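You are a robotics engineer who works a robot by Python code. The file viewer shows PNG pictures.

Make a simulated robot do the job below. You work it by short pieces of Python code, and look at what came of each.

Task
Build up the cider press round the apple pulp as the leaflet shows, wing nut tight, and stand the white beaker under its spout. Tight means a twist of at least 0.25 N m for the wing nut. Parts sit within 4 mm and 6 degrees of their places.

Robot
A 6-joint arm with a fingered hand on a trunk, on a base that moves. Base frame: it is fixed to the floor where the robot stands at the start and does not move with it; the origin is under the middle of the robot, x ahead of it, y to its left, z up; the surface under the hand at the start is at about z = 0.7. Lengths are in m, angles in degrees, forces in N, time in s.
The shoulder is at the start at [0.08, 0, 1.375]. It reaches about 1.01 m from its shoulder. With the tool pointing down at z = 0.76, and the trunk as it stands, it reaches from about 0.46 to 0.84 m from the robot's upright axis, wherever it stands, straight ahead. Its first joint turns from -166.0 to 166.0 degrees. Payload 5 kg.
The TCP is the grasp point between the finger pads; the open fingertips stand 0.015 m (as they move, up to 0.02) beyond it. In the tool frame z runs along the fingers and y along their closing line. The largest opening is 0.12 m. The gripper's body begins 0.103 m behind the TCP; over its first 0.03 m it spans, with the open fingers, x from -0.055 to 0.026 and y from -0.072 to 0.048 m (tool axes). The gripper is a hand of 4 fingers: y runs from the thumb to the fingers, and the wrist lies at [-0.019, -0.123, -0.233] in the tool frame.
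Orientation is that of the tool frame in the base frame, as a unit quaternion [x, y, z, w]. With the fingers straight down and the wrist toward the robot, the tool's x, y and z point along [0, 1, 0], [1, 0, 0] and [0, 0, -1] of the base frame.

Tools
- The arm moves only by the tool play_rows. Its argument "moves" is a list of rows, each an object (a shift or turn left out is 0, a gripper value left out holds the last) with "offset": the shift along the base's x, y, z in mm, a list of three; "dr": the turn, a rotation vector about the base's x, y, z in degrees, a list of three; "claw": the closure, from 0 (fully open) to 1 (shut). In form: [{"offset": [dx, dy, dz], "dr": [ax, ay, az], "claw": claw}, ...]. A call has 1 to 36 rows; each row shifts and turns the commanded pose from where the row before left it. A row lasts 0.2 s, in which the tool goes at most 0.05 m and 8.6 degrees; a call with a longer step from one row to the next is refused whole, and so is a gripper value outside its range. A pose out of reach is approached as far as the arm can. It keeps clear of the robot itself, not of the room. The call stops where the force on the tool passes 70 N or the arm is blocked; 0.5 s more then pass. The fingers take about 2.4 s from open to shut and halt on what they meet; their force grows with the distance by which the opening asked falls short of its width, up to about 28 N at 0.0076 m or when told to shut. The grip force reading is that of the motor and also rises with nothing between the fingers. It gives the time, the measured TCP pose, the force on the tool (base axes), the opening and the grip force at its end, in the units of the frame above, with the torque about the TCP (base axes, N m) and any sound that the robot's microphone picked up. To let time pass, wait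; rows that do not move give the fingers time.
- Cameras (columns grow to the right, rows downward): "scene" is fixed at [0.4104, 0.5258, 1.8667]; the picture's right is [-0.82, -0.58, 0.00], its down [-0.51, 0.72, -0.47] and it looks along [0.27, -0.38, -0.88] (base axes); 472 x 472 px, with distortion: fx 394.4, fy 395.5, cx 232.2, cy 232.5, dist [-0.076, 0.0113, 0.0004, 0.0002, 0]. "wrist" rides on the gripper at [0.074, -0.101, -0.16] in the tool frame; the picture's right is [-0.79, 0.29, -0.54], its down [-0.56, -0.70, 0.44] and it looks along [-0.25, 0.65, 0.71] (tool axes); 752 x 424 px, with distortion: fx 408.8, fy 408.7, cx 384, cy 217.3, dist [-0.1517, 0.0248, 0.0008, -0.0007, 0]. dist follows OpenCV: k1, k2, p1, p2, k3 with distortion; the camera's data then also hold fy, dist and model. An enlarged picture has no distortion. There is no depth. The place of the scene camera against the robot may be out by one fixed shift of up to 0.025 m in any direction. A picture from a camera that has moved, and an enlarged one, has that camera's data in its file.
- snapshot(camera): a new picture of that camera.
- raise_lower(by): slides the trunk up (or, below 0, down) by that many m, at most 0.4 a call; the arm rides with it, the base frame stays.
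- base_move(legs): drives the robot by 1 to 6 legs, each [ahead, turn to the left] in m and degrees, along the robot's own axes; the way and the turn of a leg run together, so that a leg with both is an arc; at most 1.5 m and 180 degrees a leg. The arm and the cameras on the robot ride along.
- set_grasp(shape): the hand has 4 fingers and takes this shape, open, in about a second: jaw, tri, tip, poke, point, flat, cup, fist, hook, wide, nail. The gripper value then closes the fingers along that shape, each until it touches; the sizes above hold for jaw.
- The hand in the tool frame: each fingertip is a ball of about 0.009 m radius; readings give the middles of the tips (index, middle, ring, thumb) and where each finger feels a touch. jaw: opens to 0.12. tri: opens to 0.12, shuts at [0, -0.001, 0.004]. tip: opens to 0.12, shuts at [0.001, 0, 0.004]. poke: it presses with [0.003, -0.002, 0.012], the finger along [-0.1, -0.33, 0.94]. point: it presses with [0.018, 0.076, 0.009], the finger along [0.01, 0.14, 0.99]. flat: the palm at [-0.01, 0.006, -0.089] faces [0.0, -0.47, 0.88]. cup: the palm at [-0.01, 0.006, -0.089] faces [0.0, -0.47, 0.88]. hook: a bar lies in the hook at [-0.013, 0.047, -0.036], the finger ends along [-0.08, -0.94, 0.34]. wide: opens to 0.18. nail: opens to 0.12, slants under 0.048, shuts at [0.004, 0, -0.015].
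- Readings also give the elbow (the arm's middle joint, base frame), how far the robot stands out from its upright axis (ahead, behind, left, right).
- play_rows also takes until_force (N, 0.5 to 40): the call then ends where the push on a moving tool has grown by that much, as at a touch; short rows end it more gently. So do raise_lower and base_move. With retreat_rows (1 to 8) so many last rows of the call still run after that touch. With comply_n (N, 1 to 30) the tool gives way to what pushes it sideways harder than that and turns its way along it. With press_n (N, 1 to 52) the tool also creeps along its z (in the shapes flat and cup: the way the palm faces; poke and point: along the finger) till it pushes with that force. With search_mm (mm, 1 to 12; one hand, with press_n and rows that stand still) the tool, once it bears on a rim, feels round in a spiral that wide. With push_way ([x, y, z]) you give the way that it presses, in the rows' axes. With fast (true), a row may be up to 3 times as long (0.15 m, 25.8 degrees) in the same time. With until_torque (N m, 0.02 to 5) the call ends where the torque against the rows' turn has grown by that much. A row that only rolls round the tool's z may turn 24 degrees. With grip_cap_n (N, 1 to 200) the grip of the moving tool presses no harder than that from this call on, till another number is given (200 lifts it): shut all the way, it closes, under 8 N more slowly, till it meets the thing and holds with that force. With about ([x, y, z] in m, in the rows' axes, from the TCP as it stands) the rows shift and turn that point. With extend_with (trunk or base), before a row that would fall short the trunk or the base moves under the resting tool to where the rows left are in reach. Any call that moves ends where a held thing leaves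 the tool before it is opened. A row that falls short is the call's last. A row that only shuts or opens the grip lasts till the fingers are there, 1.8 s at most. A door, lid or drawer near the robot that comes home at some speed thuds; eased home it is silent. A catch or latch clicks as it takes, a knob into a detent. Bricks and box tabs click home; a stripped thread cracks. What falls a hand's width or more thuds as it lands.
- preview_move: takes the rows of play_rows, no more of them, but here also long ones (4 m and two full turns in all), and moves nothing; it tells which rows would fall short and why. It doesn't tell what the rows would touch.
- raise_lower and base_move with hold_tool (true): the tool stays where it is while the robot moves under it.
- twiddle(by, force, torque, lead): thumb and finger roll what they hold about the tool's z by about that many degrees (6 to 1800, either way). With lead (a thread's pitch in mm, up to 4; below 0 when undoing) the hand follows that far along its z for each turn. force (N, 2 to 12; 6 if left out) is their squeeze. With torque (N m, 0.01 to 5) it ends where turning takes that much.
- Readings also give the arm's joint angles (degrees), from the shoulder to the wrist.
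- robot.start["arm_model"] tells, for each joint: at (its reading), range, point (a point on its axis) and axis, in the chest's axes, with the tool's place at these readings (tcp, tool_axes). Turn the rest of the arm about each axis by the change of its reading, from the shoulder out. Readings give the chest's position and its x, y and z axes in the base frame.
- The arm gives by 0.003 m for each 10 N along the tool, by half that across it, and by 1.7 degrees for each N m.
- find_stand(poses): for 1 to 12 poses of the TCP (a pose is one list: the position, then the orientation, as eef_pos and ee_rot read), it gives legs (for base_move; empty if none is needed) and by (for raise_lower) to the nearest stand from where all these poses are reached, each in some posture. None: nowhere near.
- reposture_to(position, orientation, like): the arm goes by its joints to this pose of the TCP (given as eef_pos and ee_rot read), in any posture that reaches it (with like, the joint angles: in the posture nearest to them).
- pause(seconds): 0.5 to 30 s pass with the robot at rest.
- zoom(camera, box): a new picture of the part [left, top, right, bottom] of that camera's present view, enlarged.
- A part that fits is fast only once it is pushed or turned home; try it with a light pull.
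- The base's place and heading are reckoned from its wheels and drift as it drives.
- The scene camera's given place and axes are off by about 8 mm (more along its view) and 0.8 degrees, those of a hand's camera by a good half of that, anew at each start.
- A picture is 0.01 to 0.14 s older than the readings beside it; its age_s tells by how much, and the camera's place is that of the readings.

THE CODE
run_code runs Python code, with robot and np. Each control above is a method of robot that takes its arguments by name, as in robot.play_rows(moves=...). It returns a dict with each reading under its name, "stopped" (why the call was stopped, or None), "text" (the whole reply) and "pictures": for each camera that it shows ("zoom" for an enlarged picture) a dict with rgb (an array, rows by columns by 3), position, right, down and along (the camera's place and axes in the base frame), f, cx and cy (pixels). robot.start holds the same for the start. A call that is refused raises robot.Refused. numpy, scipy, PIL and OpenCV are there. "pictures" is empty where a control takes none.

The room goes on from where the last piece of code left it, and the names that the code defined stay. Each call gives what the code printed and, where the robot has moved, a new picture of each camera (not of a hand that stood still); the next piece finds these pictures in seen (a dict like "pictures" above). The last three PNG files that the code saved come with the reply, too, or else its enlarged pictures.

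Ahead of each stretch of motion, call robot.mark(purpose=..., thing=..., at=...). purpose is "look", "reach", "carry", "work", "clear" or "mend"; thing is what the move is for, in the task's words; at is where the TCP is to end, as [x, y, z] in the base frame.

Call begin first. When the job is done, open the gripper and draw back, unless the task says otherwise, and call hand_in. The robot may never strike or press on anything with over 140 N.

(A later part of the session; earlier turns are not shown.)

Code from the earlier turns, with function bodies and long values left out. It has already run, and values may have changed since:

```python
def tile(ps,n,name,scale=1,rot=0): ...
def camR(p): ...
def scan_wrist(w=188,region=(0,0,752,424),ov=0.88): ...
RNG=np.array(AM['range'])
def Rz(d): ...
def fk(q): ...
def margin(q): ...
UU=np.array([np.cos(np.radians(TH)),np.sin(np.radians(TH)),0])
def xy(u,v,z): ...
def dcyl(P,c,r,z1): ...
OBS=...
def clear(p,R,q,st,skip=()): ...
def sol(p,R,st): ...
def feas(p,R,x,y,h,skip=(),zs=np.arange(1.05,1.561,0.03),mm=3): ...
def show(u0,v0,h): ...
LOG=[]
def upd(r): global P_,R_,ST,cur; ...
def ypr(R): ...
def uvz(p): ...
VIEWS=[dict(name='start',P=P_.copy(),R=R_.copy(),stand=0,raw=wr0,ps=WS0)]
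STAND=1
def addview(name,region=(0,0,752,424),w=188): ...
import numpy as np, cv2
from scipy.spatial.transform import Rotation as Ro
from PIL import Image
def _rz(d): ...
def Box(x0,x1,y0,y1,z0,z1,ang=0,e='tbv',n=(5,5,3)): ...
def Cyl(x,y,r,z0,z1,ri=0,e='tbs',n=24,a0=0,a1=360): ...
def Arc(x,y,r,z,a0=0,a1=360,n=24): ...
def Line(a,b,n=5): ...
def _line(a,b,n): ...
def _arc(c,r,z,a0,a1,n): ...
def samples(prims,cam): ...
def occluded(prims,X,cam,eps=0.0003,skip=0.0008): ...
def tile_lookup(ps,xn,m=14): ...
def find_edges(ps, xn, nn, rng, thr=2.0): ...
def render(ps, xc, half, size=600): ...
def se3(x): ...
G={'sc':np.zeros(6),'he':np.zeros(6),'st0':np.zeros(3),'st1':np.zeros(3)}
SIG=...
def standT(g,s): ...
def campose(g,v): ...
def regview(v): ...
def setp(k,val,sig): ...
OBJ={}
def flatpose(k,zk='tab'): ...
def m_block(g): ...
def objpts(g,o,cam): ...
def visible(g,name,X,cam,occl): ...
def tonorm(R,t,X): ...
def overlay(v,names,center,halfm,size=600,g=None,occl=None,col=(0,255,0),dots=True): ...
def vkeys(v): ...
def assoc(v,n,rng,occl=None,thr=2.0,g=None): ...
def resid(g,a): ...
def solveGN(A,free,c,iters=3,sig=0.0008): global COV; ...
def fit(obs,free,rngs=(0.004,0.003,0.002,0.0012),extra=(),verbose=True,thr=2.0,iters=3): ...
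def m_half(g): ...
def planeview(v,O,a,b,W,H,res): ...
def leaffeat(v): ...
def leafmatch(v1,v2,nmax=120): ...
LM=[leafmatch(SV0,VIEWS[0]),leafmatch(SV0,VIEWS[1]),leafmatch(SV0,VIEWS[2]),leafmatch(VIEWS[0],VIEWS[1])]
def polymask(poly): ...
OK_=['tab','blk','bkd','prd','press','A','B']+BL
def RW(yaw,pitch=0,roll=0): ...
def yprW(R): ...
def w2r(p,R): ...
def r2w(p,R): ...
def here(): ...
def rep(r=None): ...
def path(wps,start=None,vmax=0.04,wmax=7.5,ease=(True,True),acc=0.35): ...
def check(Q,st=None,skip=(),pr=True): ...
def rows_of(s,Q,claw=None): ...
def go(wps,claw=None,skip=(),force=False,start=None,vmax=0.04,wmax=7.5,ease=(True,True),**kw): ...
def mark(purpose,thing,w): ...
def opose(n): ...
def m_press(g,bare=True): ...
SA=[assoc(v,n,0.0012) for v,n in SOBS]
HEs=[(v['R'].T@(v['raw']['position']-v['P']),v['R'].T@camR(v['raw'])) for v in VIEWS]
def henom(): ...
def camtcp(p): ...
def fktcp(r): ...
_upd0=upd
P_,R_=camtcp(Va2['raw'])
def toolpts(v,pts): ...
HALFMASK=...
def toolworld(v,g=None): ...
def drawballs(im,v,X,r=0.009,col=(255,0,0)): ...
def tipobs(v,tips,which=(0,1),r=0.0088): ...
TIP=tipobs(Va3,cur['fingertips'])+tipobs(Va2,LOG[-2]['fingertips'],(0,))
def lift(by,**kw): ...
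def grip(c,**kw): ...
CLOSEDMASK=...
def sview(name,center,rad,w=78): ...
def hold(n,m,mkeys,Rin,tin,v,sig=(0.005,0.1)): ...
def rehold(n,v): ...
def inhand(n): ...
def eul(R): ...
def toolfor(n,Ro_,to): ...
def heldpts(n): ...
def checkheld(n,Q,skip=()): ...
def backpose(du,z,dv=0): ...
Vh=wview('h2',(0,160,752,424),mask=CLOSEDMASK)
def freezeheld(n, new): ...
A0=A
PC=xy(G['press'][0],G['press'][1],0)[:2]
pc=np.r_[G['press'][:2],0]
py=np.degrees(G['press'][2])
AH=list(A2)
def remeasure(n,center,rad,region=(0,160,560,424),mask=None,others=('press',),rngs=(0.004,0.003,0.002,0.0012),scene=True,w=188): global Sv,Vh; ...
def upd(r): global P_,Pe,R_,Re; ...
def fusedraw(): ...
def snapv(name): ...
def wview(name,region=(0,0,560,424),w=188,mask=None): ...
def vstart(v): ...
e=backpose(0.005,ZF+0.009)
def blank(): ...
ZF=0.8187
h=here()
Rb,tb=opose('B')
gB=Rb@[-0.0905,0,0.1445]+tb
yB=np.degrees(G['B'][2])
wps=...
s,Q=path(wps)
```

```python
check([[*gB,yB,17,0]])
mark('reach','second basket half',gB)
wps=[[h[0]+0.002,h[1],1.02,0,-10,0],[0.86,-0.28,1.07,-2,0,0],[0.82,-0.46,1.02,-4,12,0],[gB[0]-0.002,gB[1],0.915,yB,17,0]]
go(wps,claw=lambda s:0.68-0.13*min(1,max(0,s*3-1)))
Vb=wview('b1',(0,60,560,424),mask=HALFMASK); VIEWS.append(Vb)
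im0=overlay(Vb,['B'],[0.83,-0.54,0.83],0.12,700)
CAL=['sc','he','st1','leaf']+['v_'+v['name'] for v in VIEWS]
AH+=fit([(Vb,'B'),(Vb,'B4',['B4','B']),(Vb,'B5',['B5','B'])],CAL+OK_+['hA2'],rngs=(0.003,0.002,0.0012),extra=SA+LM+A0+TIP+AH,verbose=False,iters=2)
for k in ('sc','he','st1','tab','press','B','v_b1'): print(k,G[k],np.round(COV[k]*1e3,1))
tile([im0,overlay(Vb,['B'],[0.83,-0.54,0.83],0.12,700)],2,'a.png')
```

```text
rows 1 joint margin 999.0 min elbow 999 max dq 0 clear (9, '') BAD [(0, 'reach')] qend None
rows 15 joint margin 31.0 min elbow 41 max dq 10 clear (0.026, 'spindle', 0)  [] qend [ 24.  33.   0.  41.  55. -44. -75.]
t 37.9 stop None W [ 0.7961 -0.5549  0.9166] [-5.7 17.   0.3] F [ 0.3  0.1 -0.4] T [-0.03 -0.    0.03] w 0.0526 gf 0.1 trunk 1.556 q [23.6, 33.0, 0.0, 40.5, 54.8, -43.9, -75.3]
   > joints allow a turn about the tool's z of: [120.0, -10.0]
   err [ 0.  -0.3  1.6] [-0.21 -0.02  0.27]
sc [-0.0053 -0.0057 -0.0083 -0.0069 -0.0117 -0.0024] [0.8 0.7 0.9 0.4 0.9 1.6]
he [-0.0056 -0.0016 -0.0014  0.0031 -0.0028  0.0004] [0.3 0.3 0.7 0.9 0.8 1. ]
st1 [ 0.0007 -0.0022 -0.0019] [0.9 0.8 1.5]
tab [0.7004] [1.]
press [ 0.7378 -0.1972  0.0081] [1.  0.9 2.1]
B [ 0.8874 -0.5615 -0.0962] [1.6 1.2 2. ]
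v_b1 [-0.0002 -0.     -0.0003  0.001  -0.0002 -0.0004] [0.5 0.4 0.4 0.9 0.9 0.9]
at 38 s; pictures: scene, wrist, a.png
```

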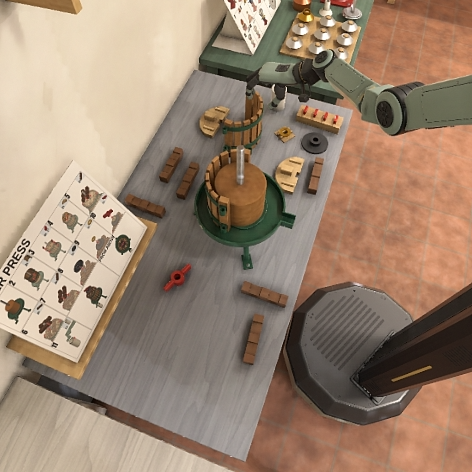

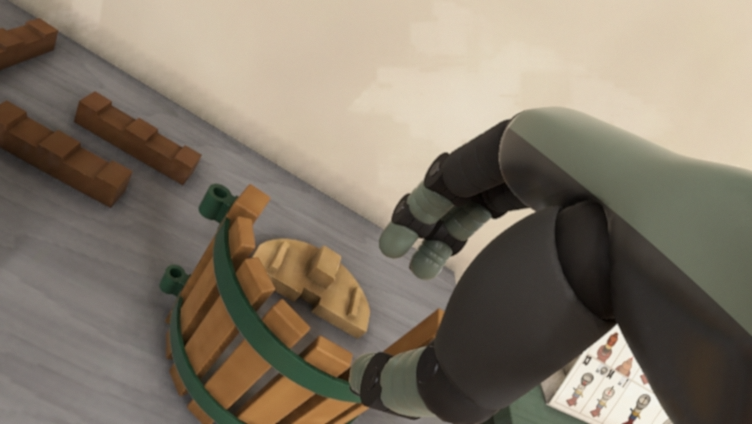

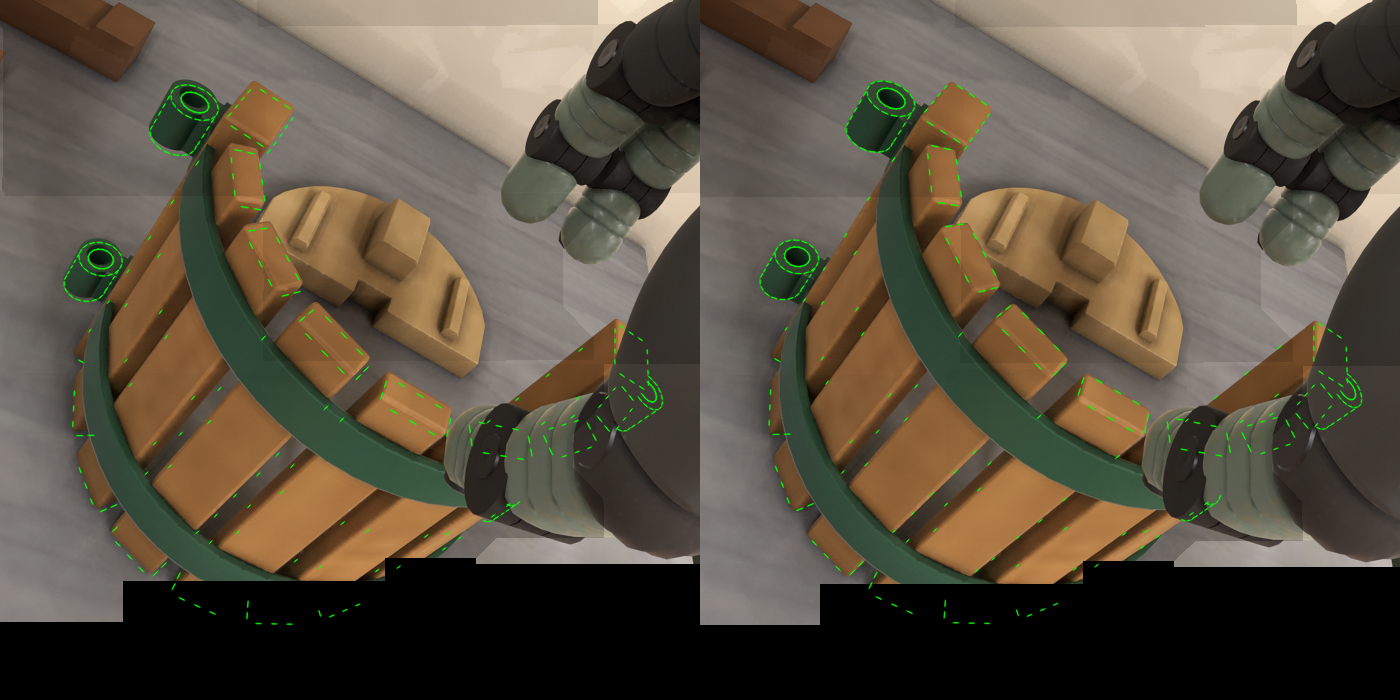

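```python
def refresh():
    global PC,pc,py,ZF,ZT
    PC=xy(G['press'][0],G['press'][1],0)[:2]; pc=np.r_[G['press'][:2],0]; py=np.degrees(G['press'][2]); ZT=G['tab'][0]; ZF=ZT+0.120
refresh()
Rb,tb=opose('B'); gB=Rb@[-0.0903,0,0.1445]+tb; yB=np.degrees(G['B'][2]); print(gB,here())
lift(-0.052)
go([[*gB,yB,17,0]],claw=0.64,vmax=0.02)
grip(1.0)
Vg=snapv('g'); pg,Rg=toolworld(Vg)
mark('carry','second basket half',pc+[-0.09,0,0.965])
lift(0.055)
Vh=wview('h%d'%len(LOG),(0,160,560,424),mask=CLOSEDMASK)
hold('hB',m_half,['bkd'],Rg.T@Rb,Rg.T@(tb-pg),Vh)
Sv=sview('s',opose('hB')[1]+[-0.05,0,0.08],0.12)
im0=overlay(Vh,['hB'],opose('hB')[1]+[-0.06,0.03,0.12],0.11)
fit([(Vh,'hB'),(Sv,'hB')],['hB'],rngs=(0.008,0.006,0.004,0.003,0.002,0.0012))
print(eul(opose('hB')[0]),opose('hB')[1])
tile([im0,overlay(Vh,['hB'],opose('hB')[1]+[-0.06,0.03,0.12],0.11),overlay(Sv,['hB'],opose('hB')[1]+[-0.05,0,0.08],0.13)],3,'a.png')
```

```text
[ 0.7975 -0.5528  0.8449] [ 0.7954 -0.5545  0.9166 -5.7559 16.9816  0.2653]
t 39.0 stop None W [ 0.795  -0.5539  0.8651] [-5.7 17.   0.2] F [-0.1 -0.1  0.4] T [ 0.01  0.01 -0.02] w 0.0526 gf 0.1 trunk 1.504 q [23.6, 32.9, 0.0, 40.9, 54.5, -43.9, -74.9]
rows 3 joint margin 29.4 min elbow 31 max dq 5 clear (0.149, 'halfA', 2)  [] qend [ 23.  36.   0.  31.  60. -40. -83.]
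t 40.1 stop None W [ 0.7972 -0.5532  0.8433] [-5.5 17.2 -0.3] F [0.2 0.5 0. ] T [ 0.    0.   -0.02] w 0.0415 gf 0.1 trunk 1.504 q [23.3, 35.9, 0.0, 31.3, 60.8, -40.0, -83.6]
   > joints allow a turn about the tool's z of: [30.0, 0.0]
   err [-0.4 -0.4 -1.6] [ 0.03  0.2  -0.29]
t 42.2 stop None W [ 0.7973 -0.5529  0.8425] [-5.7 16.9 -0.2] F [-0.8 -0.4 -0.5] T [ 0.06  0.13 -0.06] w 0.0044 gf 27.9 trunk 1.504 q [23.2, 36.0, 0.0, 31.2, 60.4, -39.9, -83.1]
   > mean force: [-0.28, -0.39, 0.03]
   > touch: [[0.0129, 0.0051, 0.0044], [-0.0119, 0.0063, 0.0029], -, [0.0008, -0.0086, 0.0064]]
   > joints allow a turn about the tool's z of: [30.0, 0.0]
t 43.4 stop None W [ 0.7974 -0.5528  0.8986] [-5.6 16.7 -0.2] F [-0.3 -0.  -4.8] T [-0.02  0.18  0.  ] w 0.0046 gf 28.0 trunk 1.560 q [23.2, 35.9, 0.0, 31.5, 60.0, -40.0, -82.7]
   > touch: [[0.0129, 0.0055, 0.0027], [-0.013, 0.006, 0.0028], -, [0.0003, -0.0088, 0.0058]]
h21/hB:120/201,0.21 s/hB:246/296,0.29
   hB [ 0.0002  0.0007  0.0014  0.02    0.0009 -0.0227] +- [0.2 0.1 0.2 1.2 1.4 1.1]
[-4.22  1.3  -0.33] [ 0.8855 -0.5599  0.7533]
at 43 s; pictures: scene, wrist, a.png
```

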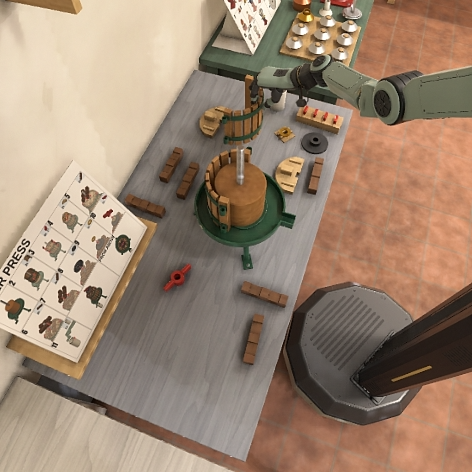

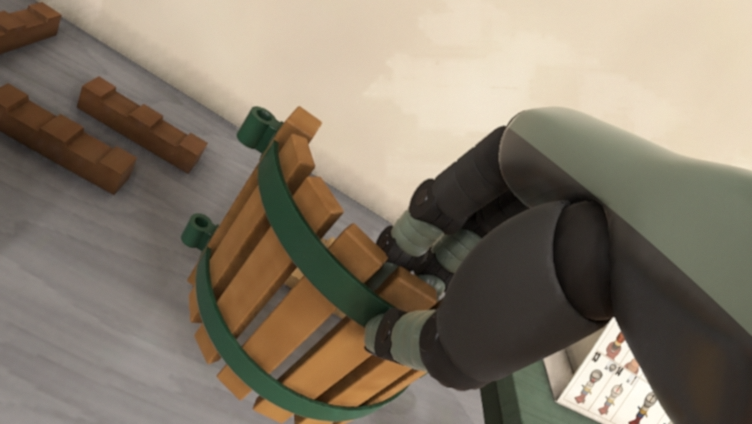

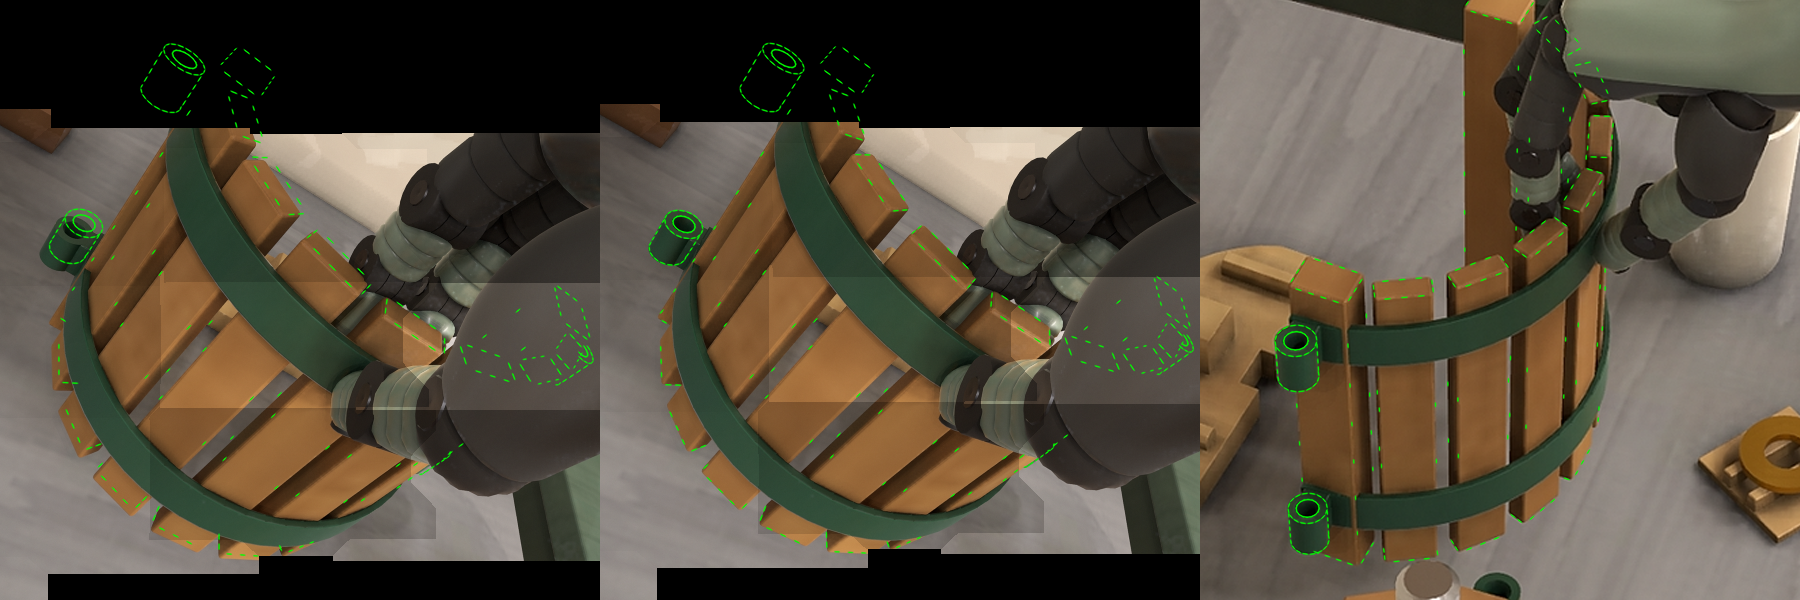

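```python
def free6(n,m,mkeys,R,t,sig=(0.004,0.05)):
    setp(n,np.zeros(6),[sig[0]]*3+[sig[1]]*3); o=dict(m=m,R0=np.array(R),t0=np.array(t,float))
    def pose(g):
        dR,dt=se3(g[n]); return dR@o['R0'],o['t0']+dt
    o['pose']=pose; o['keys']=[n]+mkeys; OBJ[n]=o
def relp(n):
    R,t=opose(n); print(n,'ypr',eul(_rz(py).T@R),'rel mm',np.round(_rz(py).T@(t-pc-[0,0,ZT])*1e3,1))
free6('pA',m_half,['bkd'],_rz(py+180),pc+[0,0,ZF]); SIG['pA'][2:5]=[0.0005,0.003,0.003]
Sv=sview('s',[0.75,-0.2,0.92],0.15)
fit([(Sv,'pA',['pA','press'])],['pA'],rngs=(0.003,0.002,0.0012)); relp('pA')
OBS['halfA']=lambda P:np.maximum(dcyl(P,PC,0.10,0.98),pc[0]-P@UU)
OBS['eyes']=lambda P:np.minimum(dcyl(P,xy(pc[0]+0.011,pc[1]-0.108,0),0.009,0.966),dcyl(P,xy(pc[0]+0.011,pc[1]+0.108,0),0.009,0.966))
def frontpose(du,z,dv=0): return toolfor('hB',_rz(py),pc+_rz(py)@[-du,dv,z])
f1=frontpose(0.03,0.965); print(f1)
wps=[[0.785,-0.553,0.97,-5,17,0],[0.68,-0.50,1.08,-3,17,0],[0.615,-0.36,1.125,-1,18,0],f1]
s,Q=path(wps,vmax=0.03,wmax=6.5); check(Q); checkheld('hB',Q); check([frontpose(0,ZF)])
blank()
```

```text
s/pA:241/261,0.16
   pA [ 0.0003 -0.     -0.0001  0.0012 -0.001   0.0037] +- [0.2 0.4 0.4 1.7 1.6 1.1]
pA ypr [-179.79    0.06   -0.07] rel mm [  0.3  -0.  119.9]
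[ 0.6162 -0.1985  1.1083 -1.0467 18.0267  0.1671]
rows 21 joint margin 7.8 min elbow 37 max dq 9 clear (0.156, 'eyes', 0)  [] qend [  1. -21.   0. 139.  23. -68. -25.]
held {'table': (0.0633, 0), 'spindle': (0.0229, 16), 'pulp': (0.0187, 19), 'halfA': (0.0243, 11), 'eyes': (0.0305, 12)}
rows 1 joint margin 32.9 min elbow 114 max dq 0 clear (0.11, 'spindle', 0)  [] qend [ -3. -21.   0. 114.  27. -44. -34.]
at 43 s; pictures: z.png
```

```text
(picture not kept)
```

```python
def preview(wps,**kw):
    s,Q=path(wps,**kw); r=robot.preview_move(moves=rows_of(s,Q)[:36]); print(r['text']); return r
preview(wps+[frontpose(0.025,0.9),frontpose(0,ZF)],vmax=0.04,wmax=7)
```

```text
would fall short: row 15, 16, 17, 18, 19, 20 (row 15: the arm would meet the robot's body; short by 0.032 m and 0.0 degrees; the last pose is in reach with the trunk moved by -0.15 m; with extend_with the robot looks for a place from which the rows are in reach)
fingertips at the last pose, as now bent (base frame): [[0.683, -0.007, 0.962], [0.69, -0.032, 0.962], [0.654, -0.062, 1.036], [0.661, -0.026, 0.955]]
at 43 s; pictures: scene, wrist
```

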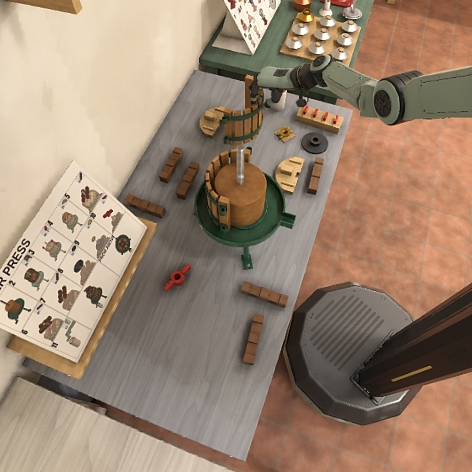

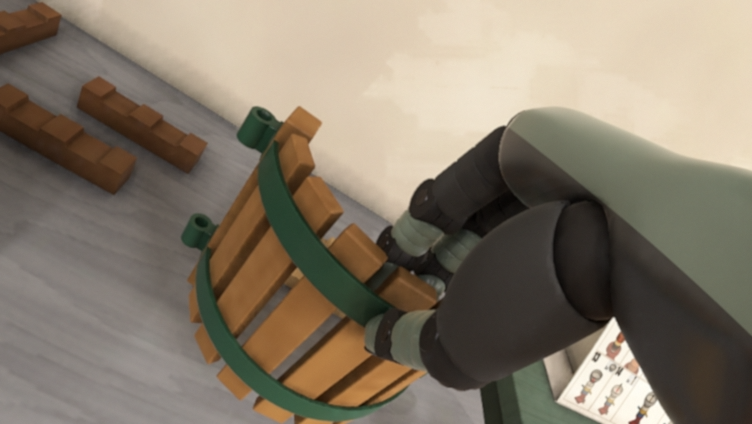

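```python
def prev_to(p,R):
    row={'offset':[float(a) for a in (p-P_)*1e3],'dr':[float(a) for a in Ro.from_matrix(R@R_.T).as_rotvec(degrees=True)]}
    return robot.preview_move(moves=[row])['text'].split('\n')[0]
def q2pose(q):
    p,R,_,_=fk(np.array(q,float)); Rb=Rz(ST[2]); return Rb@p+[ST[0],ST[1],ST[3]],Rb@R
for q1 in (0,25,50,-25,-50):
    for q2 in (-8,-12,-15,-18,-21,-25,-30):
        t=prev_to(*q2pose([q1,q2,0,120,25,-55,-30]))
        if 'short' in t: print(q1,q2,t[:130]); break
    else: print(q1,'ok')
for tr in (1.56,1.52,1.5,1.48,1.45,1.41,1.37):
    st=ST[:3]+(tr,); print(tr,[np.round(sol(*w2r(w[:3],RW(*w[3:])),st)[[1,3,5]]) for w in (f1,frontpose(0.02,0.87),frontpose(0,ZF))])
```

```text
0 -21 would fall short: row 1 (row 1: the arm would meet the robot's body; short by 0.029 m and 0.0 degrees; the last pose is in reach w
25 -18 would fall short: row 1 (row 1: the arm would meet the robot's body; short by 0.007 m and 0.0 degrees; the last pose is in reach w
50 -25 would fall short: row 1 (row 1: the arm would meet the robot's body; short by 0.06 m and 7.0 degrees; the last pose is in reach wi
-25 -18 would fall short: row 1 (row 1: the arm would meet the robot's body; short by 0.032 m and 2.0 degrees; the last pose is in reach w
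-50 -18 would fall short: row 1 (row 1: the arm would meet the robot's body; short by 0.195 m and 15.0 degrees; another posture of the arm
1.56 [array([-21., 139., -68.]), array([-23., 124., -52.]), array([-21., 114., -44.])]
1.52 [array([-18., 145., -75.]), array([-22., 130., -58.]), array([-21., 121., -50.])]
1.5 [array([-16., 147., -80.]), array([-22., 133., -61.]), array([-20., 124., -53.])]
1.48 [array([-14., 149., -84.]), array([-21., 136., -65.]), array([-20., 127., -56.])]
1.45 [array([ -9., 153., -91.]), array([-19., 140., -70.]), array([-19., 131., -61.])]
1.41 [array([  -2.,  156., -101.]), array([-15., 145., -79.]), array([-17., 137., -69.])]
1.37 [array([   7.,  159., -112.]), array([-10., 150., -88.]), array([-13., 142., -77.])]
at 43 s; pictures: scene, wrist
```

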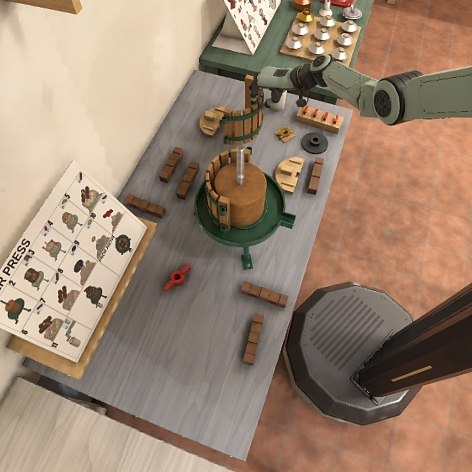

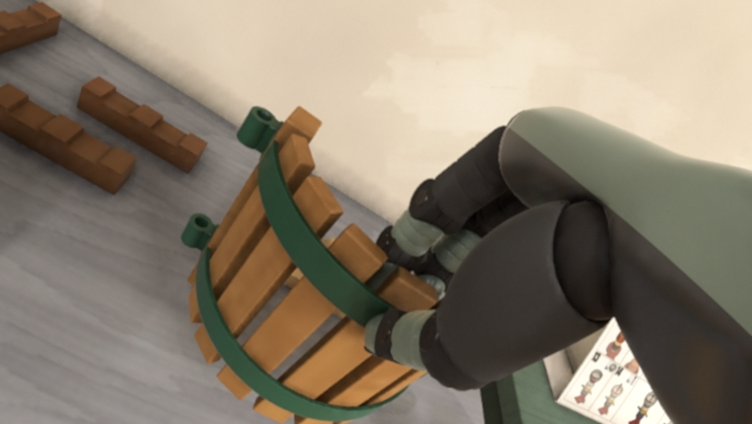

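```python
RNG[1,0]=-16.5
OBSsave=dict(OBS)
OBS.pop('halfA'); OBS.pop('eyes'); OBS['basket']=lambda P:dcyl(P,PC,0.10,0.98)
OBS['beaker']=lambda P:dcyl(P,xy(0.775,-0.725,0),0.03,0.805)
pu,pv=pc[:2]
def stand_of(u,v,hd,z):
    Rb=Rz(hd); p,R=w2r([u,v,0],Rb); return (p[0],p[1],float(np.degrees(np.arctan2(R[1,0],R[0,0]))),z)
ZS=np.arange(1.08,1.561,0.04)
def trunks(w,u,v,hd,skip=()):
    p,R=w2r(w[:3],RW(*w[3:6])); out=[]; b=stand_of(u,v,hd,0)
    for z in ZS:
        st=b[:3]+(z,); q=sol(p,R,st)
        out.append(q is not None and margin(q)>2 and q[3]>14 and clear(p,R,q,st,skip)[0]>0.003)
    return np.array(out)
def table(PS,stands):
    print(' '*10+'  '.join('%-13s'%str(s).replace(' ','')[1:-1][:13] for s in stands))
    for n,w in PS.items(): print('%-10s'%n+'  '.join(''.join('#' if a else '.' for a in trunks(w,*s)) for s in stands))
PS={'f1':f1,'fmid':frontpose(0.02,0.87),'fend':frontpose(0,ZF),
'pickR':[0.66,-0.73,0.76,-90,0,35],'pickR2':[0.58,-0.73,0.76,-90,0,35],'pickL':[0.545,-0.73,0.76,-90,0,-50],'pickL2':[0.62,-0.73,0.76,-90,0,-25],'pickL90':[0.62,-0.73,0.76,90,0,-50],
'Rlow':[pu,pv-0.108,0.875,0,0,35],'Rhigh':[pu,pv-0.108,1.01,0,0,20],'Llow':[pu,pv+0.108,0.875,0,0,-50],'Lhigh':[pu,pv+0.108,1.01,0,0,-25],
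'H1pick':[0.65,-0.45,0.73,90,0,12],'H1place':[pu-.048,pv,0.98,-90,0,12],'H1up':[pu-.055,pv,1.03,-90,0,12],
'H1pick-':[0.65,-0.45,0.73,-90,0,-22],'H1place+':[pu-.048,pv,0.98,90,0,-22],'H1up+':[pu-.055,pv,1.03,90,0,-22],
'H2pick':[0.995,-0.58,0.73,90,0,8],'H2pick-':[0.995,-0.58,0.73,-90,0,-20],'H2place':[pu+.048,pv,0.98,90,0,8],
'B5':[1.05,-0.338,0.72,90,0,-30],'B4':[0.966,-0.295,0.72,90,0,-30],'B3':[0.549,-0.47,0.72,-90,0,15],'B3+':[0.549,-0.47,0.72,90,0,15],
'L1left':[pu,pv+.03,0.985,0,0,-30],'L1right':[pu,pv-.03,0.985,0,0,15],'L2front':[pu-.03,pv,1.01,90,0,-30],'L2back':[pu+.03,pv,1.01,90,0,12]}
table(PS,[(.17,-.33,0),(.17,-.40,0),(.17,-.47,0),(.17,-.55,0),(.32,-.40,0),(.32,-.47,0),(.32,-.55,0),(.38,-.55,0)])
```

```text
0.17,-0.33,0   0.17,-0.4,0    0.17,-0.47,0   0.17,-0.55,0   0.32,-0.4,0    0.32,-0.47,0   0.32,-0.55,0   0.38,-0.55,0 
f1        .............  ..........###  .......######  .......######  .............  ..........###  ..........###  ............#
fmid      .............  .......####..  .....########  ....#########  .............  ........###..  .......######  .........####
fend      .......#.....  .....########  ...##########  ...##########  .............  ......####...  ......#######  .......######
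pickR     #############  #############  #############  .####....####  ..#........##  .............  .............  .............
pickR2    #############  ######..#####  ..#.........#  .............  ............#  .............  .............  .............
pickL     ...#######...  ......#####..  ........###..  .........##..  ....#########  .......######  .........####  ..........###
pickL2    ..#########..  ....########.  ......#######  .......######  ....#########  .....########  .......######  ............#
pickL90   .....##......  .....###..#..  .....####..#.  ...#######..#  ..........##.  ..........###  ...........##  ...........##
Rlow      ..###########  ..###########  ..###########  .############  .............  .............  .....#.......  .............
Rhigh     ......#######  ......#######  ......#######  ......#######  .............  .........#...  ........###..  .............
Llow      ..##########.  ..#########..  ..#######....  ####.........  ........#####  ........###..  .......#.....  ........#....
Lhigh     .......######  .......######  ......#######  .....########  ..........###  ..........###  .........####  ...........##
H1pick    ........###..  .......####..  .......#####.  ......######.  .........####  ........#####  ......#######  ..........###
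H1place   ............#  .............  .............  ............#  .............  .............  .............  .............
H1up      .............  .............  .............  .............  .............  .............  .............  .............
H1pick-   .............  .............  .............  .............  .............  .............  .............  .............
H1place+  .......######  ......#######  ......#######  .....########  ........##...  .......#####.  ......#######  .......######
H1up+     ........#####  ........#####  .......######  ......#######  .............  .........###.  .......######  ........#####
H2pick    .............  .............  .............  .............  ..#..........  ...##........  ...###.......  .....####....
H2pick-   .............  .............  .............  .............  ...###.......  ....##.......  ....##.......  ......###....
H2place   .........####  ........#####  .......######  .....########  ..........###  .........####  .......######  ........#####
B5        ###..........  ###..........  ####.........  ###..........  .########....  .#########...  .########....  ..#########..
B4        #######......  #######......  #######......  #######......  ..#########..  ..#########..  ..#########..  ...#########.
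B3        ............#  ............#  ..........###  .......######  .............  .............  .............  .............
B3+       .........###.  .........###.  ........#####  .......######  ..........###  ..........###  ...........##  .............
L1left    ......#######  ......#######  ......#######  ......#######  .........####  ..........###  ..........###  ...........##
L1right   ......#######  ......#######  .....########  .....########  .........#...  .......#####.  .......######  .......######
L2front   .......######  ......#######  .....########  ....#########  .............  ........###..  ......#######  .......######
L2back    ...........##  ..........###  ........#####  ......#######  ...........##  ..........###  .........####  .........####
at 43 s; pictures: none, as the robot has not moved
```

```python
wm=[0.74,-0.51,1.03,-4,17,0]
for s_ in [(0.17,-0.087,-26),(0.17,-0.087,-60),(0.17,-0.087,-90),(0.17,-0.26,-90),(0.17,-0.43,-90),(0.17,-0.43,-55),(0.17,-0.43,-20)]:
    check([wm],stand_of(*s_,ST[3]))
table(PS,[(.17,-.43,-20),(.33,-.488,-20),(.36,-.50,-20)])
b=r2w([ST[0],ST[1],0],Rz(ST[2])); print(b[0],np.degrees(np.arctan2(b[1][1,0],b[1][0,0])))
```

```text
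rows 1 joint margin 34.4 min elbow 84 max dq 0 clear (0.211, 'basket', 0)  [] qend [ 26.  18.   0.  84.  41. -66. -53.]
rows 1 joint margin 33.7 min elbow 85 max dq 0 clear (0.211, 'basket', 0)  [] qend [-14.  17.   0.  85.  38. -63. -48.]
rows 1 joint margin 36.8 min elbow 80 max dq 0 clear (0.211, 'basket', 0)  [] qend [-48.  20.   0.  80.  36. -59. -45.]
rows 1 joint margin 23.0 min elbow 99 max dq 0 clear (0.211, 'basket', 0)  [] qend [-65.   7.   0.  99.  20. -56. -24.]
rows 1 joint margin 17.7 min elbow 106 max dq 0 clear (0.211, 'basket', 0)  [] qend [-89.   1.   0. 106.  -3. -53.   4.]
rows 1 joint margin 11.4 min elbow 113 max dq 0 clear (0.211, 'basket', 0)  [] qend [-51.  -5.   0. 113.  -0. -54.   1.]
rows 1 joint margin 8.0 min elbow 116 max dq 0 clear (0.211, 'basket', 0)  [] qend [ -9.  -9.   0. 116.   7. -54.  -8.]
          0.17,-0.43,-2  0.33,-0.488,-  0.36,-0.5,-20
f1        .......######  ..........###  ...........##
fmid      .....########  ........#####  .........####
fend      ...##########  ......#######  .......######
pickR     #############  .............  .............
pickR2    ..#........##  .............  .............
pickL     .......####..  ........#####  ........#####
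pickL2    .....#######.  ......#######  ......#######
pickL90   .....####..#.  ...........##  ..........###
Rlow      ..###########  .............  .............
Rhigh     ......#######  .........#...  .............
Llow      ..#######....  .......###...  ........##...
Lhigh     ......#######  ..........###  ..........###
H1pick    .......#####.  .......######  .......######
H1place   .............  .............  .............
H1up      .............  .............  .............
H1pick-   .............  .............  .............
H1place+  ......#######  ......#######  .......######
H1up+     .......######  ........#####  ........#####
H2pick    .............  ...###.......  ....###......
H2pick-   .............  ....###......  .....###.....
H2place   .......######  ........#####  ........#####
B5        ###..........  .#########...  .#########...
B4        #######......  ..#########..  ..##########.
B3        ..........###  .............  .............
B3+       ........#####  ...........##  ............#
L1left    ......#######  ..........###  ...........##
L1right   .....########  .......######  .......######
L2front   .....########  .......######  ........####.
L2back    ........#####  .........####  .........####
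[ 0.1713 -0.0854  0.    ] -26.293779398195515
at 43 s; pictures: none, as the robot has not moved
```

```python
go([[0.79,-0.55,0.96,-5,17,0],wm],vmax=0.03)
upd(robot.base_move(legs=[[0,-64],[0.345,0],[0,70]],hold_tool=True)); 
setp('st2',G['st1'].copy(),[.015,.015,.03]); STAND=2; rep(); print(cur['robot x, y, heading'])
Vh=wview('h%d'%len(LOG),(0,0,560,424),mask=CLOSEDMASK); rehold('hB',Vh)
Sv=sview('s',opose('hB')[1]+[-0.05,0,0.08],0.12)
tile([overlay(Vh,['hB','B4','B5','B6','press','pA'],opose('hB')[1]+[0.0,0.12,0.05],0.22,800),overlay(Sv,['hB'],opose('hB')[1]+[-0.05,0,0.08],0.13,800)],2,'a.png')
```

```text
rows 8 joint margin 34.3 min elbow 36 max dq 9 clear (0.156, 'basket', 0)  [] qend [ 26.  18.   0.  84.  41. -66. -53.]
t 45.7 stop None W [ 0.7403 -0.5092  1.0293] [-3.9 17.1 -0.1] F [-0.8  0.1 -4.9] T [-0.06  0.18 -0.04] w 0.0031 gf 28.1 trunk 1.560 q [25.5, 18.0, 0.0, 83.8, 41.2, -65.6, -52.9]
   > touch: [[0.0137, 0.0034, 0.0022], [-0.0118, 0.0062, 0.0045], -, [0.0, -0.01, 0.0055]]
   > joints allow a turn about the tool's z of: [210.0, -120.0]
   err [ 0.3  0.8 -0.7] [ 0.09  0.09 -0.09]
t 72.2 stop None W [ 0.7425 -0.5165  1.0296] [-4.4 17.3 -0.2] F [-0.3 -0.7 -5.4] T [ 0.04  0.16 -0.01] w 0.0 gf 27.6 trunk 1.559 q [-9.2, -8.2, 0.0, 115.6, 7.5, -53.5, -9.0]
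   > touch: [[0.0123, 0.0071, 0.0027], [-0.0121, 0.0073, 0.0051], -, [-0.0003, -0.0076, 0.0063]]
[0.2774, -0.3674, -5.9]
at 72 s; pictures: scene, wrist, a.png
```

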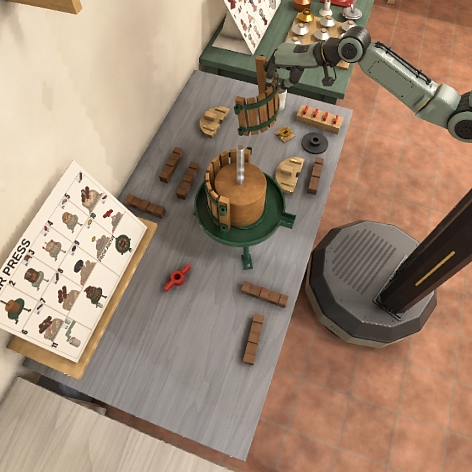

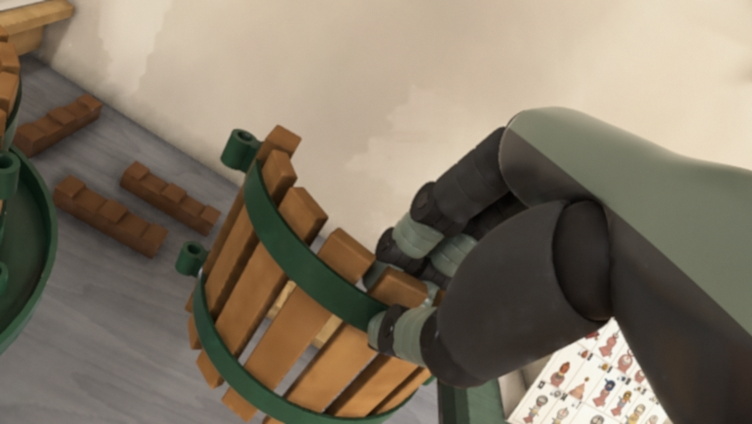

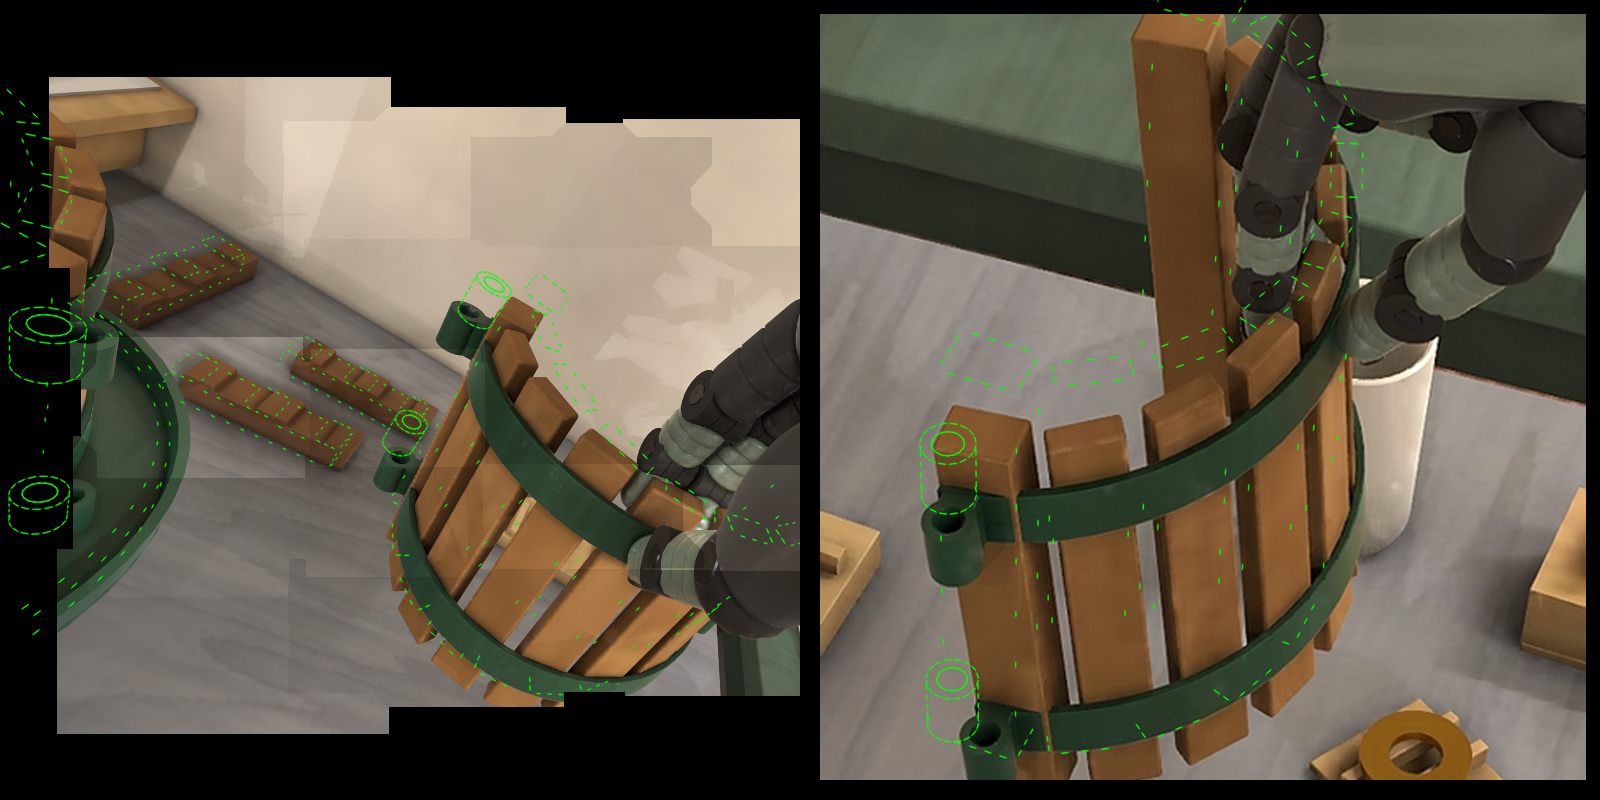

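```python
def score(obs,rg=0.001):
    A_=[assoc(o[0],o[1],rg,o[2] if len(o)>2 else None) for o in obs]
    return sum((a['w']*np.exp(-(resid(G,a)/(rg*0.6))**2)).sum() for a in A_ if a)
def multistart(obs,key,cands,rngs=(0.004,0.003,0.002,0.0012),top=3,coarse=0.003):
    g0=G[key].copy(); sc_=[]
    for c in cands:
        G[key]=g0+np.array(c); sc_.append(score(obs,coarse))
    best=None
    for i in np.argsort(sc_)[::-1][:top]:
        G[key]=g0+np.array(cands[i]); fit(obs,[key],rngs=rngs,verbose=False,iters=2); s=score(obs)
        print('  start',np.round(cands[i],3),'->',G[key],round(s,1))
        if best is None or s>best[0]: best=(s,G[key].copy())
    G[key]=best[1]
import itertools
occ=['hB','press','pA']
stat=[(Vh,b,[b]+occ) for b in ('B4','B5','B6')]+[(Vh,'press',occ),(Vh,'pA',occ)]
multistart(stat,'st2',[[a,b,0] for a in np.arange(-.012,.0121,.004) for b in np.arange(-.004,.0161,.004)])
hob=[(Vh,'hB'),(Sv,'hB')]
multistart(hob,'hB',[[0,0,dz,a,b,c] for dz in (0.002,0.006) for a in np.radians([-2,1,4,7]) for b in np.radians([-6,-3,0,3,6]) for c in np.radians([-3,0,3])])
fit(stat+hob,['st2','hB','v_'+Vh['name']],rngs=(0.002,0.0012),verbose=2)
print(eul(opose('hB')[0]),opose('hB')[1],inhand('hB')[0].T@-inhand('hB')[1])
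tile([overlay(Vh,['hB','B4','B5','B6','press','pA'],opose('hB')[1]+[0.0,0.12,0.05],0.22,800),overlay(Sv,['hB'],opose('hB')[1]+[-0.05,0,0.08],0.13,800)],2,'a.png')
```

```text
start [-0.004  0.008  0.   ] -> [-0.0038  0.005   0.0095] 234.3
  start [-0.004  0.012  0.   ] -> [-0.0036  0.0056  0.0075] 204.1
  start [-0.004  0.016  0.   ] -> [-0.0036  0.0113  0.0067] 80.0
  start [ 0.     0.     0.006  0.07  -0.052 -0.052] -> [ 0.0023  0.0003  0.004   0.0958 -0.0796 -0.0698] 279.9
  start [ 0.     0.     0.002  0.07  -0.052 -0.052] -> [ 0.0024  0.0002  0.004   0.0957 -0.0799 -0.0695] 280.4
  start [ 0.     0.     0.002  0.07  -0.105 -0.052] -> [ 0.0025  0.0002  0.0036  0.093  -0.0883 -0.0689] 235.8
h23/B4:69/69,0.08 h23/B5:70/70,0.09 h23/B6:67/68,0.10 h23/press:33/234,0.11 h23/pA:70/242,0.11 h23/hB:192/212,0.17 s/hB:199/297,0.25
   st2 [-0.0041  0.0048  0.0094] +- [0.6 0.6 1.3]
   hB [ 0.0024  0.0004  0.0043  0.0963 -0.08   -0.0694] +- [0.2 0.2 0.3 1.4 1.4 1.2]
   v_h23 [-0.      0.      0.0001  0.0002 -0.0003  0.    ] +- [0.5 0.5 0.2 0.6 0.4 1.2]
[-1.41  5.21 -5.41] [ 0.8199 -0.5223  0.8766] [-0.0927 -0.0028  0.1457]
at 72 s; pictures: a.png
```

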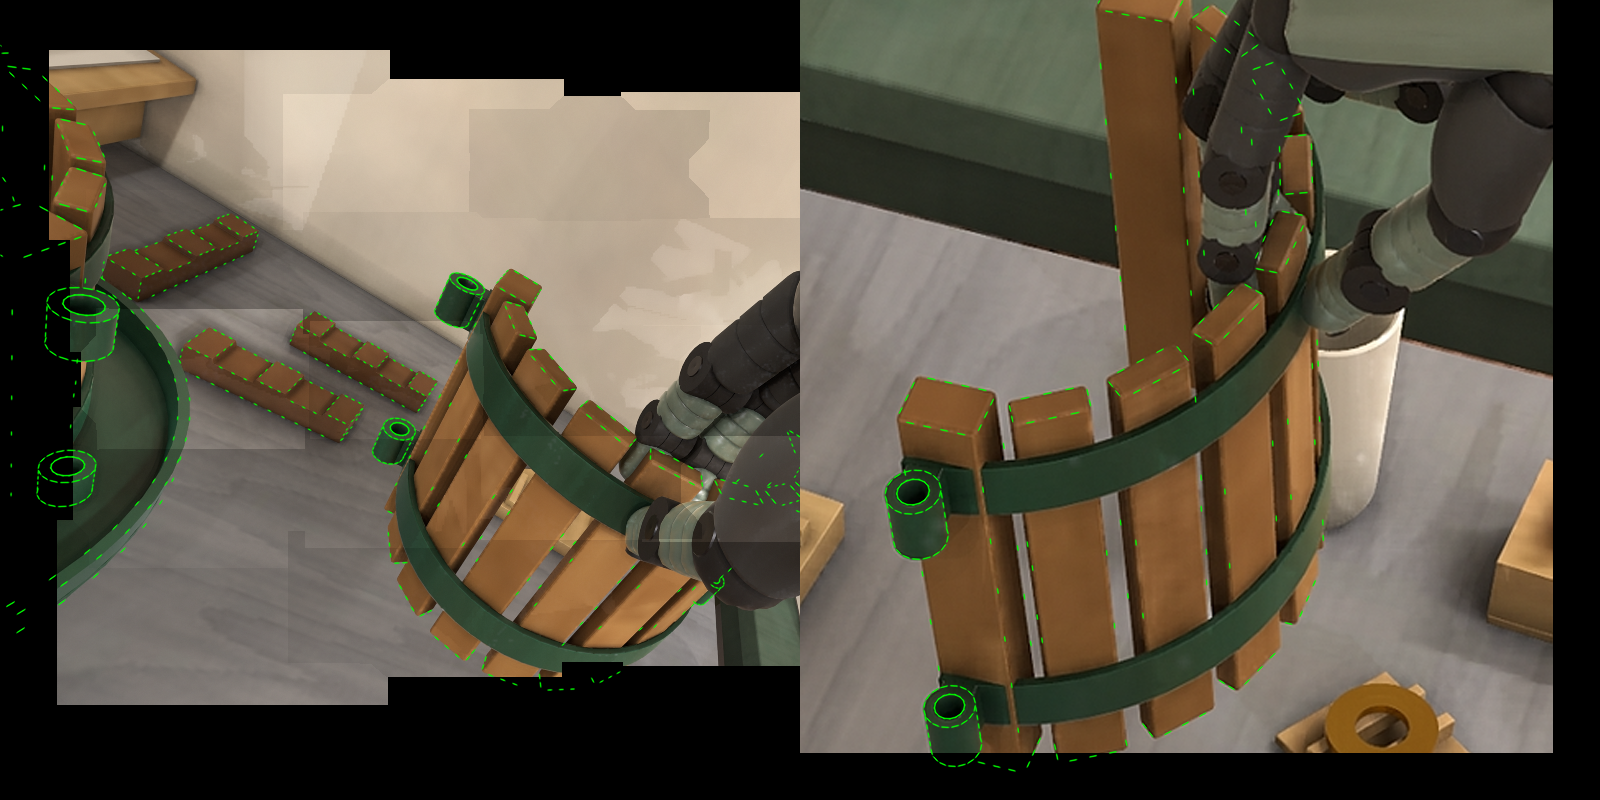

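```python
VIEWS.append(Vh); ST2OBS=[assoc(o[0],o[1],0.0012,o[2]) for o in stat]
OBS.pop('basket'); OBS['halfA']=OBSsave['halfA']; OBS['eyes']=OBSsave['eyes']
f1=frontpose(0.028,0.968); print(f1)
wps=[[0.66,-0.47,1.10,*((f1[3:]+here()[3:])/2)],[0.612,-0.34,1.125,*f1[3:]],f1]
s,Q=path(wps,vmax=0.035,wmax=6.5); check(Q); assert checkheld('hB',Q)>0.012; check([frontpose(0.02,0.88),frontpose(0,ZF)])
go(wps,vmax=0.035,wmax=6.5)
remeasure('hB',[0.72,-0.2,1.0],0.15,region=(0,60,560,424),mask=CLOSEDMASK,others=('press','pA'))
tile([overlay(Sv,['hB','press','pA'],[0.72,-0.2,0.98],0.17,700),overlay(Vh,['hB','press','pA'],[0.70,-0.15,1.03],0.15,700)],2,'a.png')
```

```text
[ 0.6172 -0.201   1.1137 -4.186  22.1932  5.9115]
rows 14 joint margin -9.5 min elbow 118 max dq 10 clear (0.183, 'spindle', 13) BAD [(3, [2]), (4, [2]), (5, [2]), (6, [2]), (7, [2]), (8, [2]), (9, [2]), (10, [2])] qend [-73. -10.   0. 129. -44. -77.  51.]
held {'spindle': (0.0252, 9), 'pulp': (0.0212, 12), 'halfA': (0.0203, 5), 'eyes': (0.0292, 6)}
rows 2 joint margin 3.6 min elbow 104 max dq 11 clear (0.115, 'pulp', 1)  [] qend [-69. -11.   0. 104. -50. -56.  68.]
rows 14 joint margin -9.5 min elbow 118 max dq 10 clear (0.183, 'spindle', 13) BAD [(3, [2]), (4, [2]), (5, [2]), (6, [2]), (7, [2]), (8, [2]), (9, [2]), (10, [2])] qend [-73. -10.   0. 129. -44. -77.  51.]
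Traceback (most recent call last):
  File "code44", line 7, in <module>
    go(wps,vmax=0.035,wmax=6.5)
    ~~^^^^^^^^^^^^^^^^^^^^^^^^^
  File "code19", line 59, in go
    if not force and (not ok or c<0): raise RuntimeError('path refused by my check')
                                      ^^^^^^^^^^^^^^^^^^^^^^^^^^^^^^^^^^^^^^^^^^^^^^
RuntimeError: path refused by my check
at 72 s; pictures: none, as the robot has not moved
```

```python
o=f1[3:]
c1=[[0.735,-0.45,1.17,*((o+here()[3:])/2)],[0.715,-0.35,1.272,*o],[0.675,-0.25,1.275,*o],[0.635,-0.203,1.21,*o],f1]
def objw(u,v,z,yaw): return toolfor('hB',_rz(yaw),np.array([u,v,z]))
c2=[objw(0.80,-0.42,0.99,25),objw(0.755,-0.27,1.0,42),objw(0.755,-0.20,1.0,32),objw(0.74,-0.195,0.998,12),frontpose(0.028,0.99),f1]
for c in (c1,c2):
    s,Q=path(c,vmax=0.04,wmax=6.5); check(Q); checkheld('hB',Q); preview(c,vmax=0.04,wmax=6.5)
```

```text
rows 17 joint margin 1.7 min elbow 118 max dq 8 clear (0.183, 'spindle', 16)  [] qend [-73. -10.   0. 129. -44. -77.  51.]
held {'spindle': (0.0317, 9), 'pulp': (0.0213, 16), 'halfA': (0.0284, 15), 'eyes': (0.0346, 16)}
every row is in reach
fingertips at the last pose, as now bent (base frame): [[0.664, -0.022, 1.114], [0.664, -0.046, 1.112], [0.629, -0.083, 1.181], [0.642, -0.04, 1.106]]
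rows 18 joint margin 6.1 min elbow 117 max dq 13 clear (0.174, 'spindle', 12)  [] qend [-73. -10.   0. 129. -44. -77.  51.]
held {'spindle': (0.0287, 9), 'pulp': (0.0213, 17), 'halfA': (0.0159, 15), 'eyes': (0.0277, 5)}
every row is in reach
fingertips at the last pose, as now bent (base frame): [[0.664, -0.023, 1.114], [0.663, -0.046, 1.112], [0.628, -0.083, 1.18], [0.642, -0.04, 1.105]]
at 72 s; pictures: scene, wrist
```

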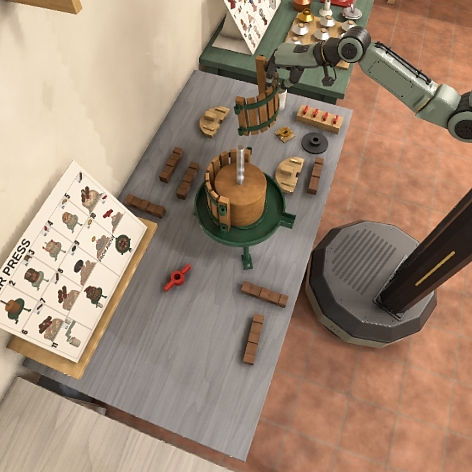

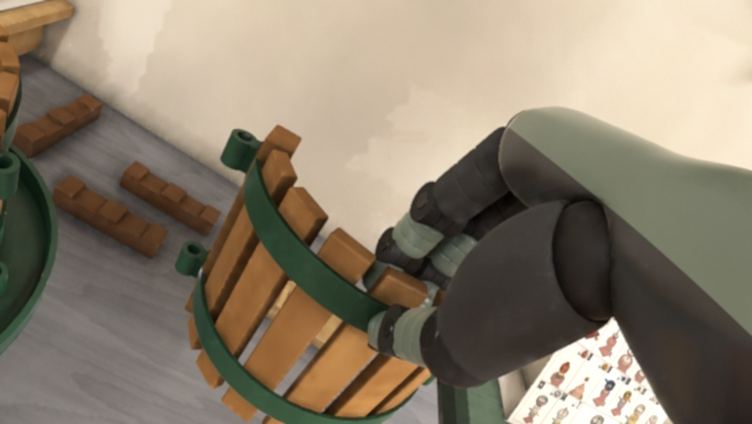

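```python
go(c1,vmax=0.035,wmax=6.5)
remeasure('hB',[0.72,-0.2,1.0],0.15,region=(0,60,560,424),mask=CLOSEDMASK,others=('press','pA'),rngs=(0.006,0.004,0.002,0.0012))
tile([overlay(Sv,['hB','press','pA'],[0.72,-0.2,0.98],0.17,700),overlay(Vh,['hB','press','pA'],[0.70,-0.15,1.03],0.15,700)],2,'a.png')
```

```text
rows 20 joint margin 1.7 min elbow 117 max dq 7 clear (0.183, 'spindle', 19)  [] qend [-73. -10.   0. 129. -44. -77.  51.]
t 76.7 stop None W [ 0.6181 -0.2007  1.1133] [-4.  22.   5.7] F [-1.   0.7 -5.5] T [ 0.02  0.21 -0.01] w 0.0 gf 27.7 trunk 1.559 q [-73.2, -10.3, 0.0, 128.8, -43.7, -76.8, 51.1]
   > touch: [[0.0126, 0.0082, 0.0032], [-0.0112, 0.0079, 0.0048], -, [0.0008, -0.0084, 0.0058]]
   > joints allow a turn about the tool's z of: [50.0, -130.0]
   err [ 0.9  0.3 -0.4] [ 0.14 -0.14 -0.17]
h24/hB:188/213,0.18 h24/press:57/170,0.11 h24/pA:60/73,0.15 s/hB:239/319,0.18
   hB [ 0.0027  0.0004  0.0043  0.1013 -0.083  -0.0614] +- [0.1 0.2 0.2 1.4 1.2 1.1]
   v_h24 [-0.0008  0.0003  0.0001 -0.0002  0.0009 -0.    ] +- [0.3 0.3 0.3 0.7 0.7 0.9]
pose [ 0.07  0.51 -0.15] [ 0.7085 -0.1977  0.9668] rel press [-0.0293 -0.0002  0.9668]
at 77 s; pictures: scene, wrist, a.png
```

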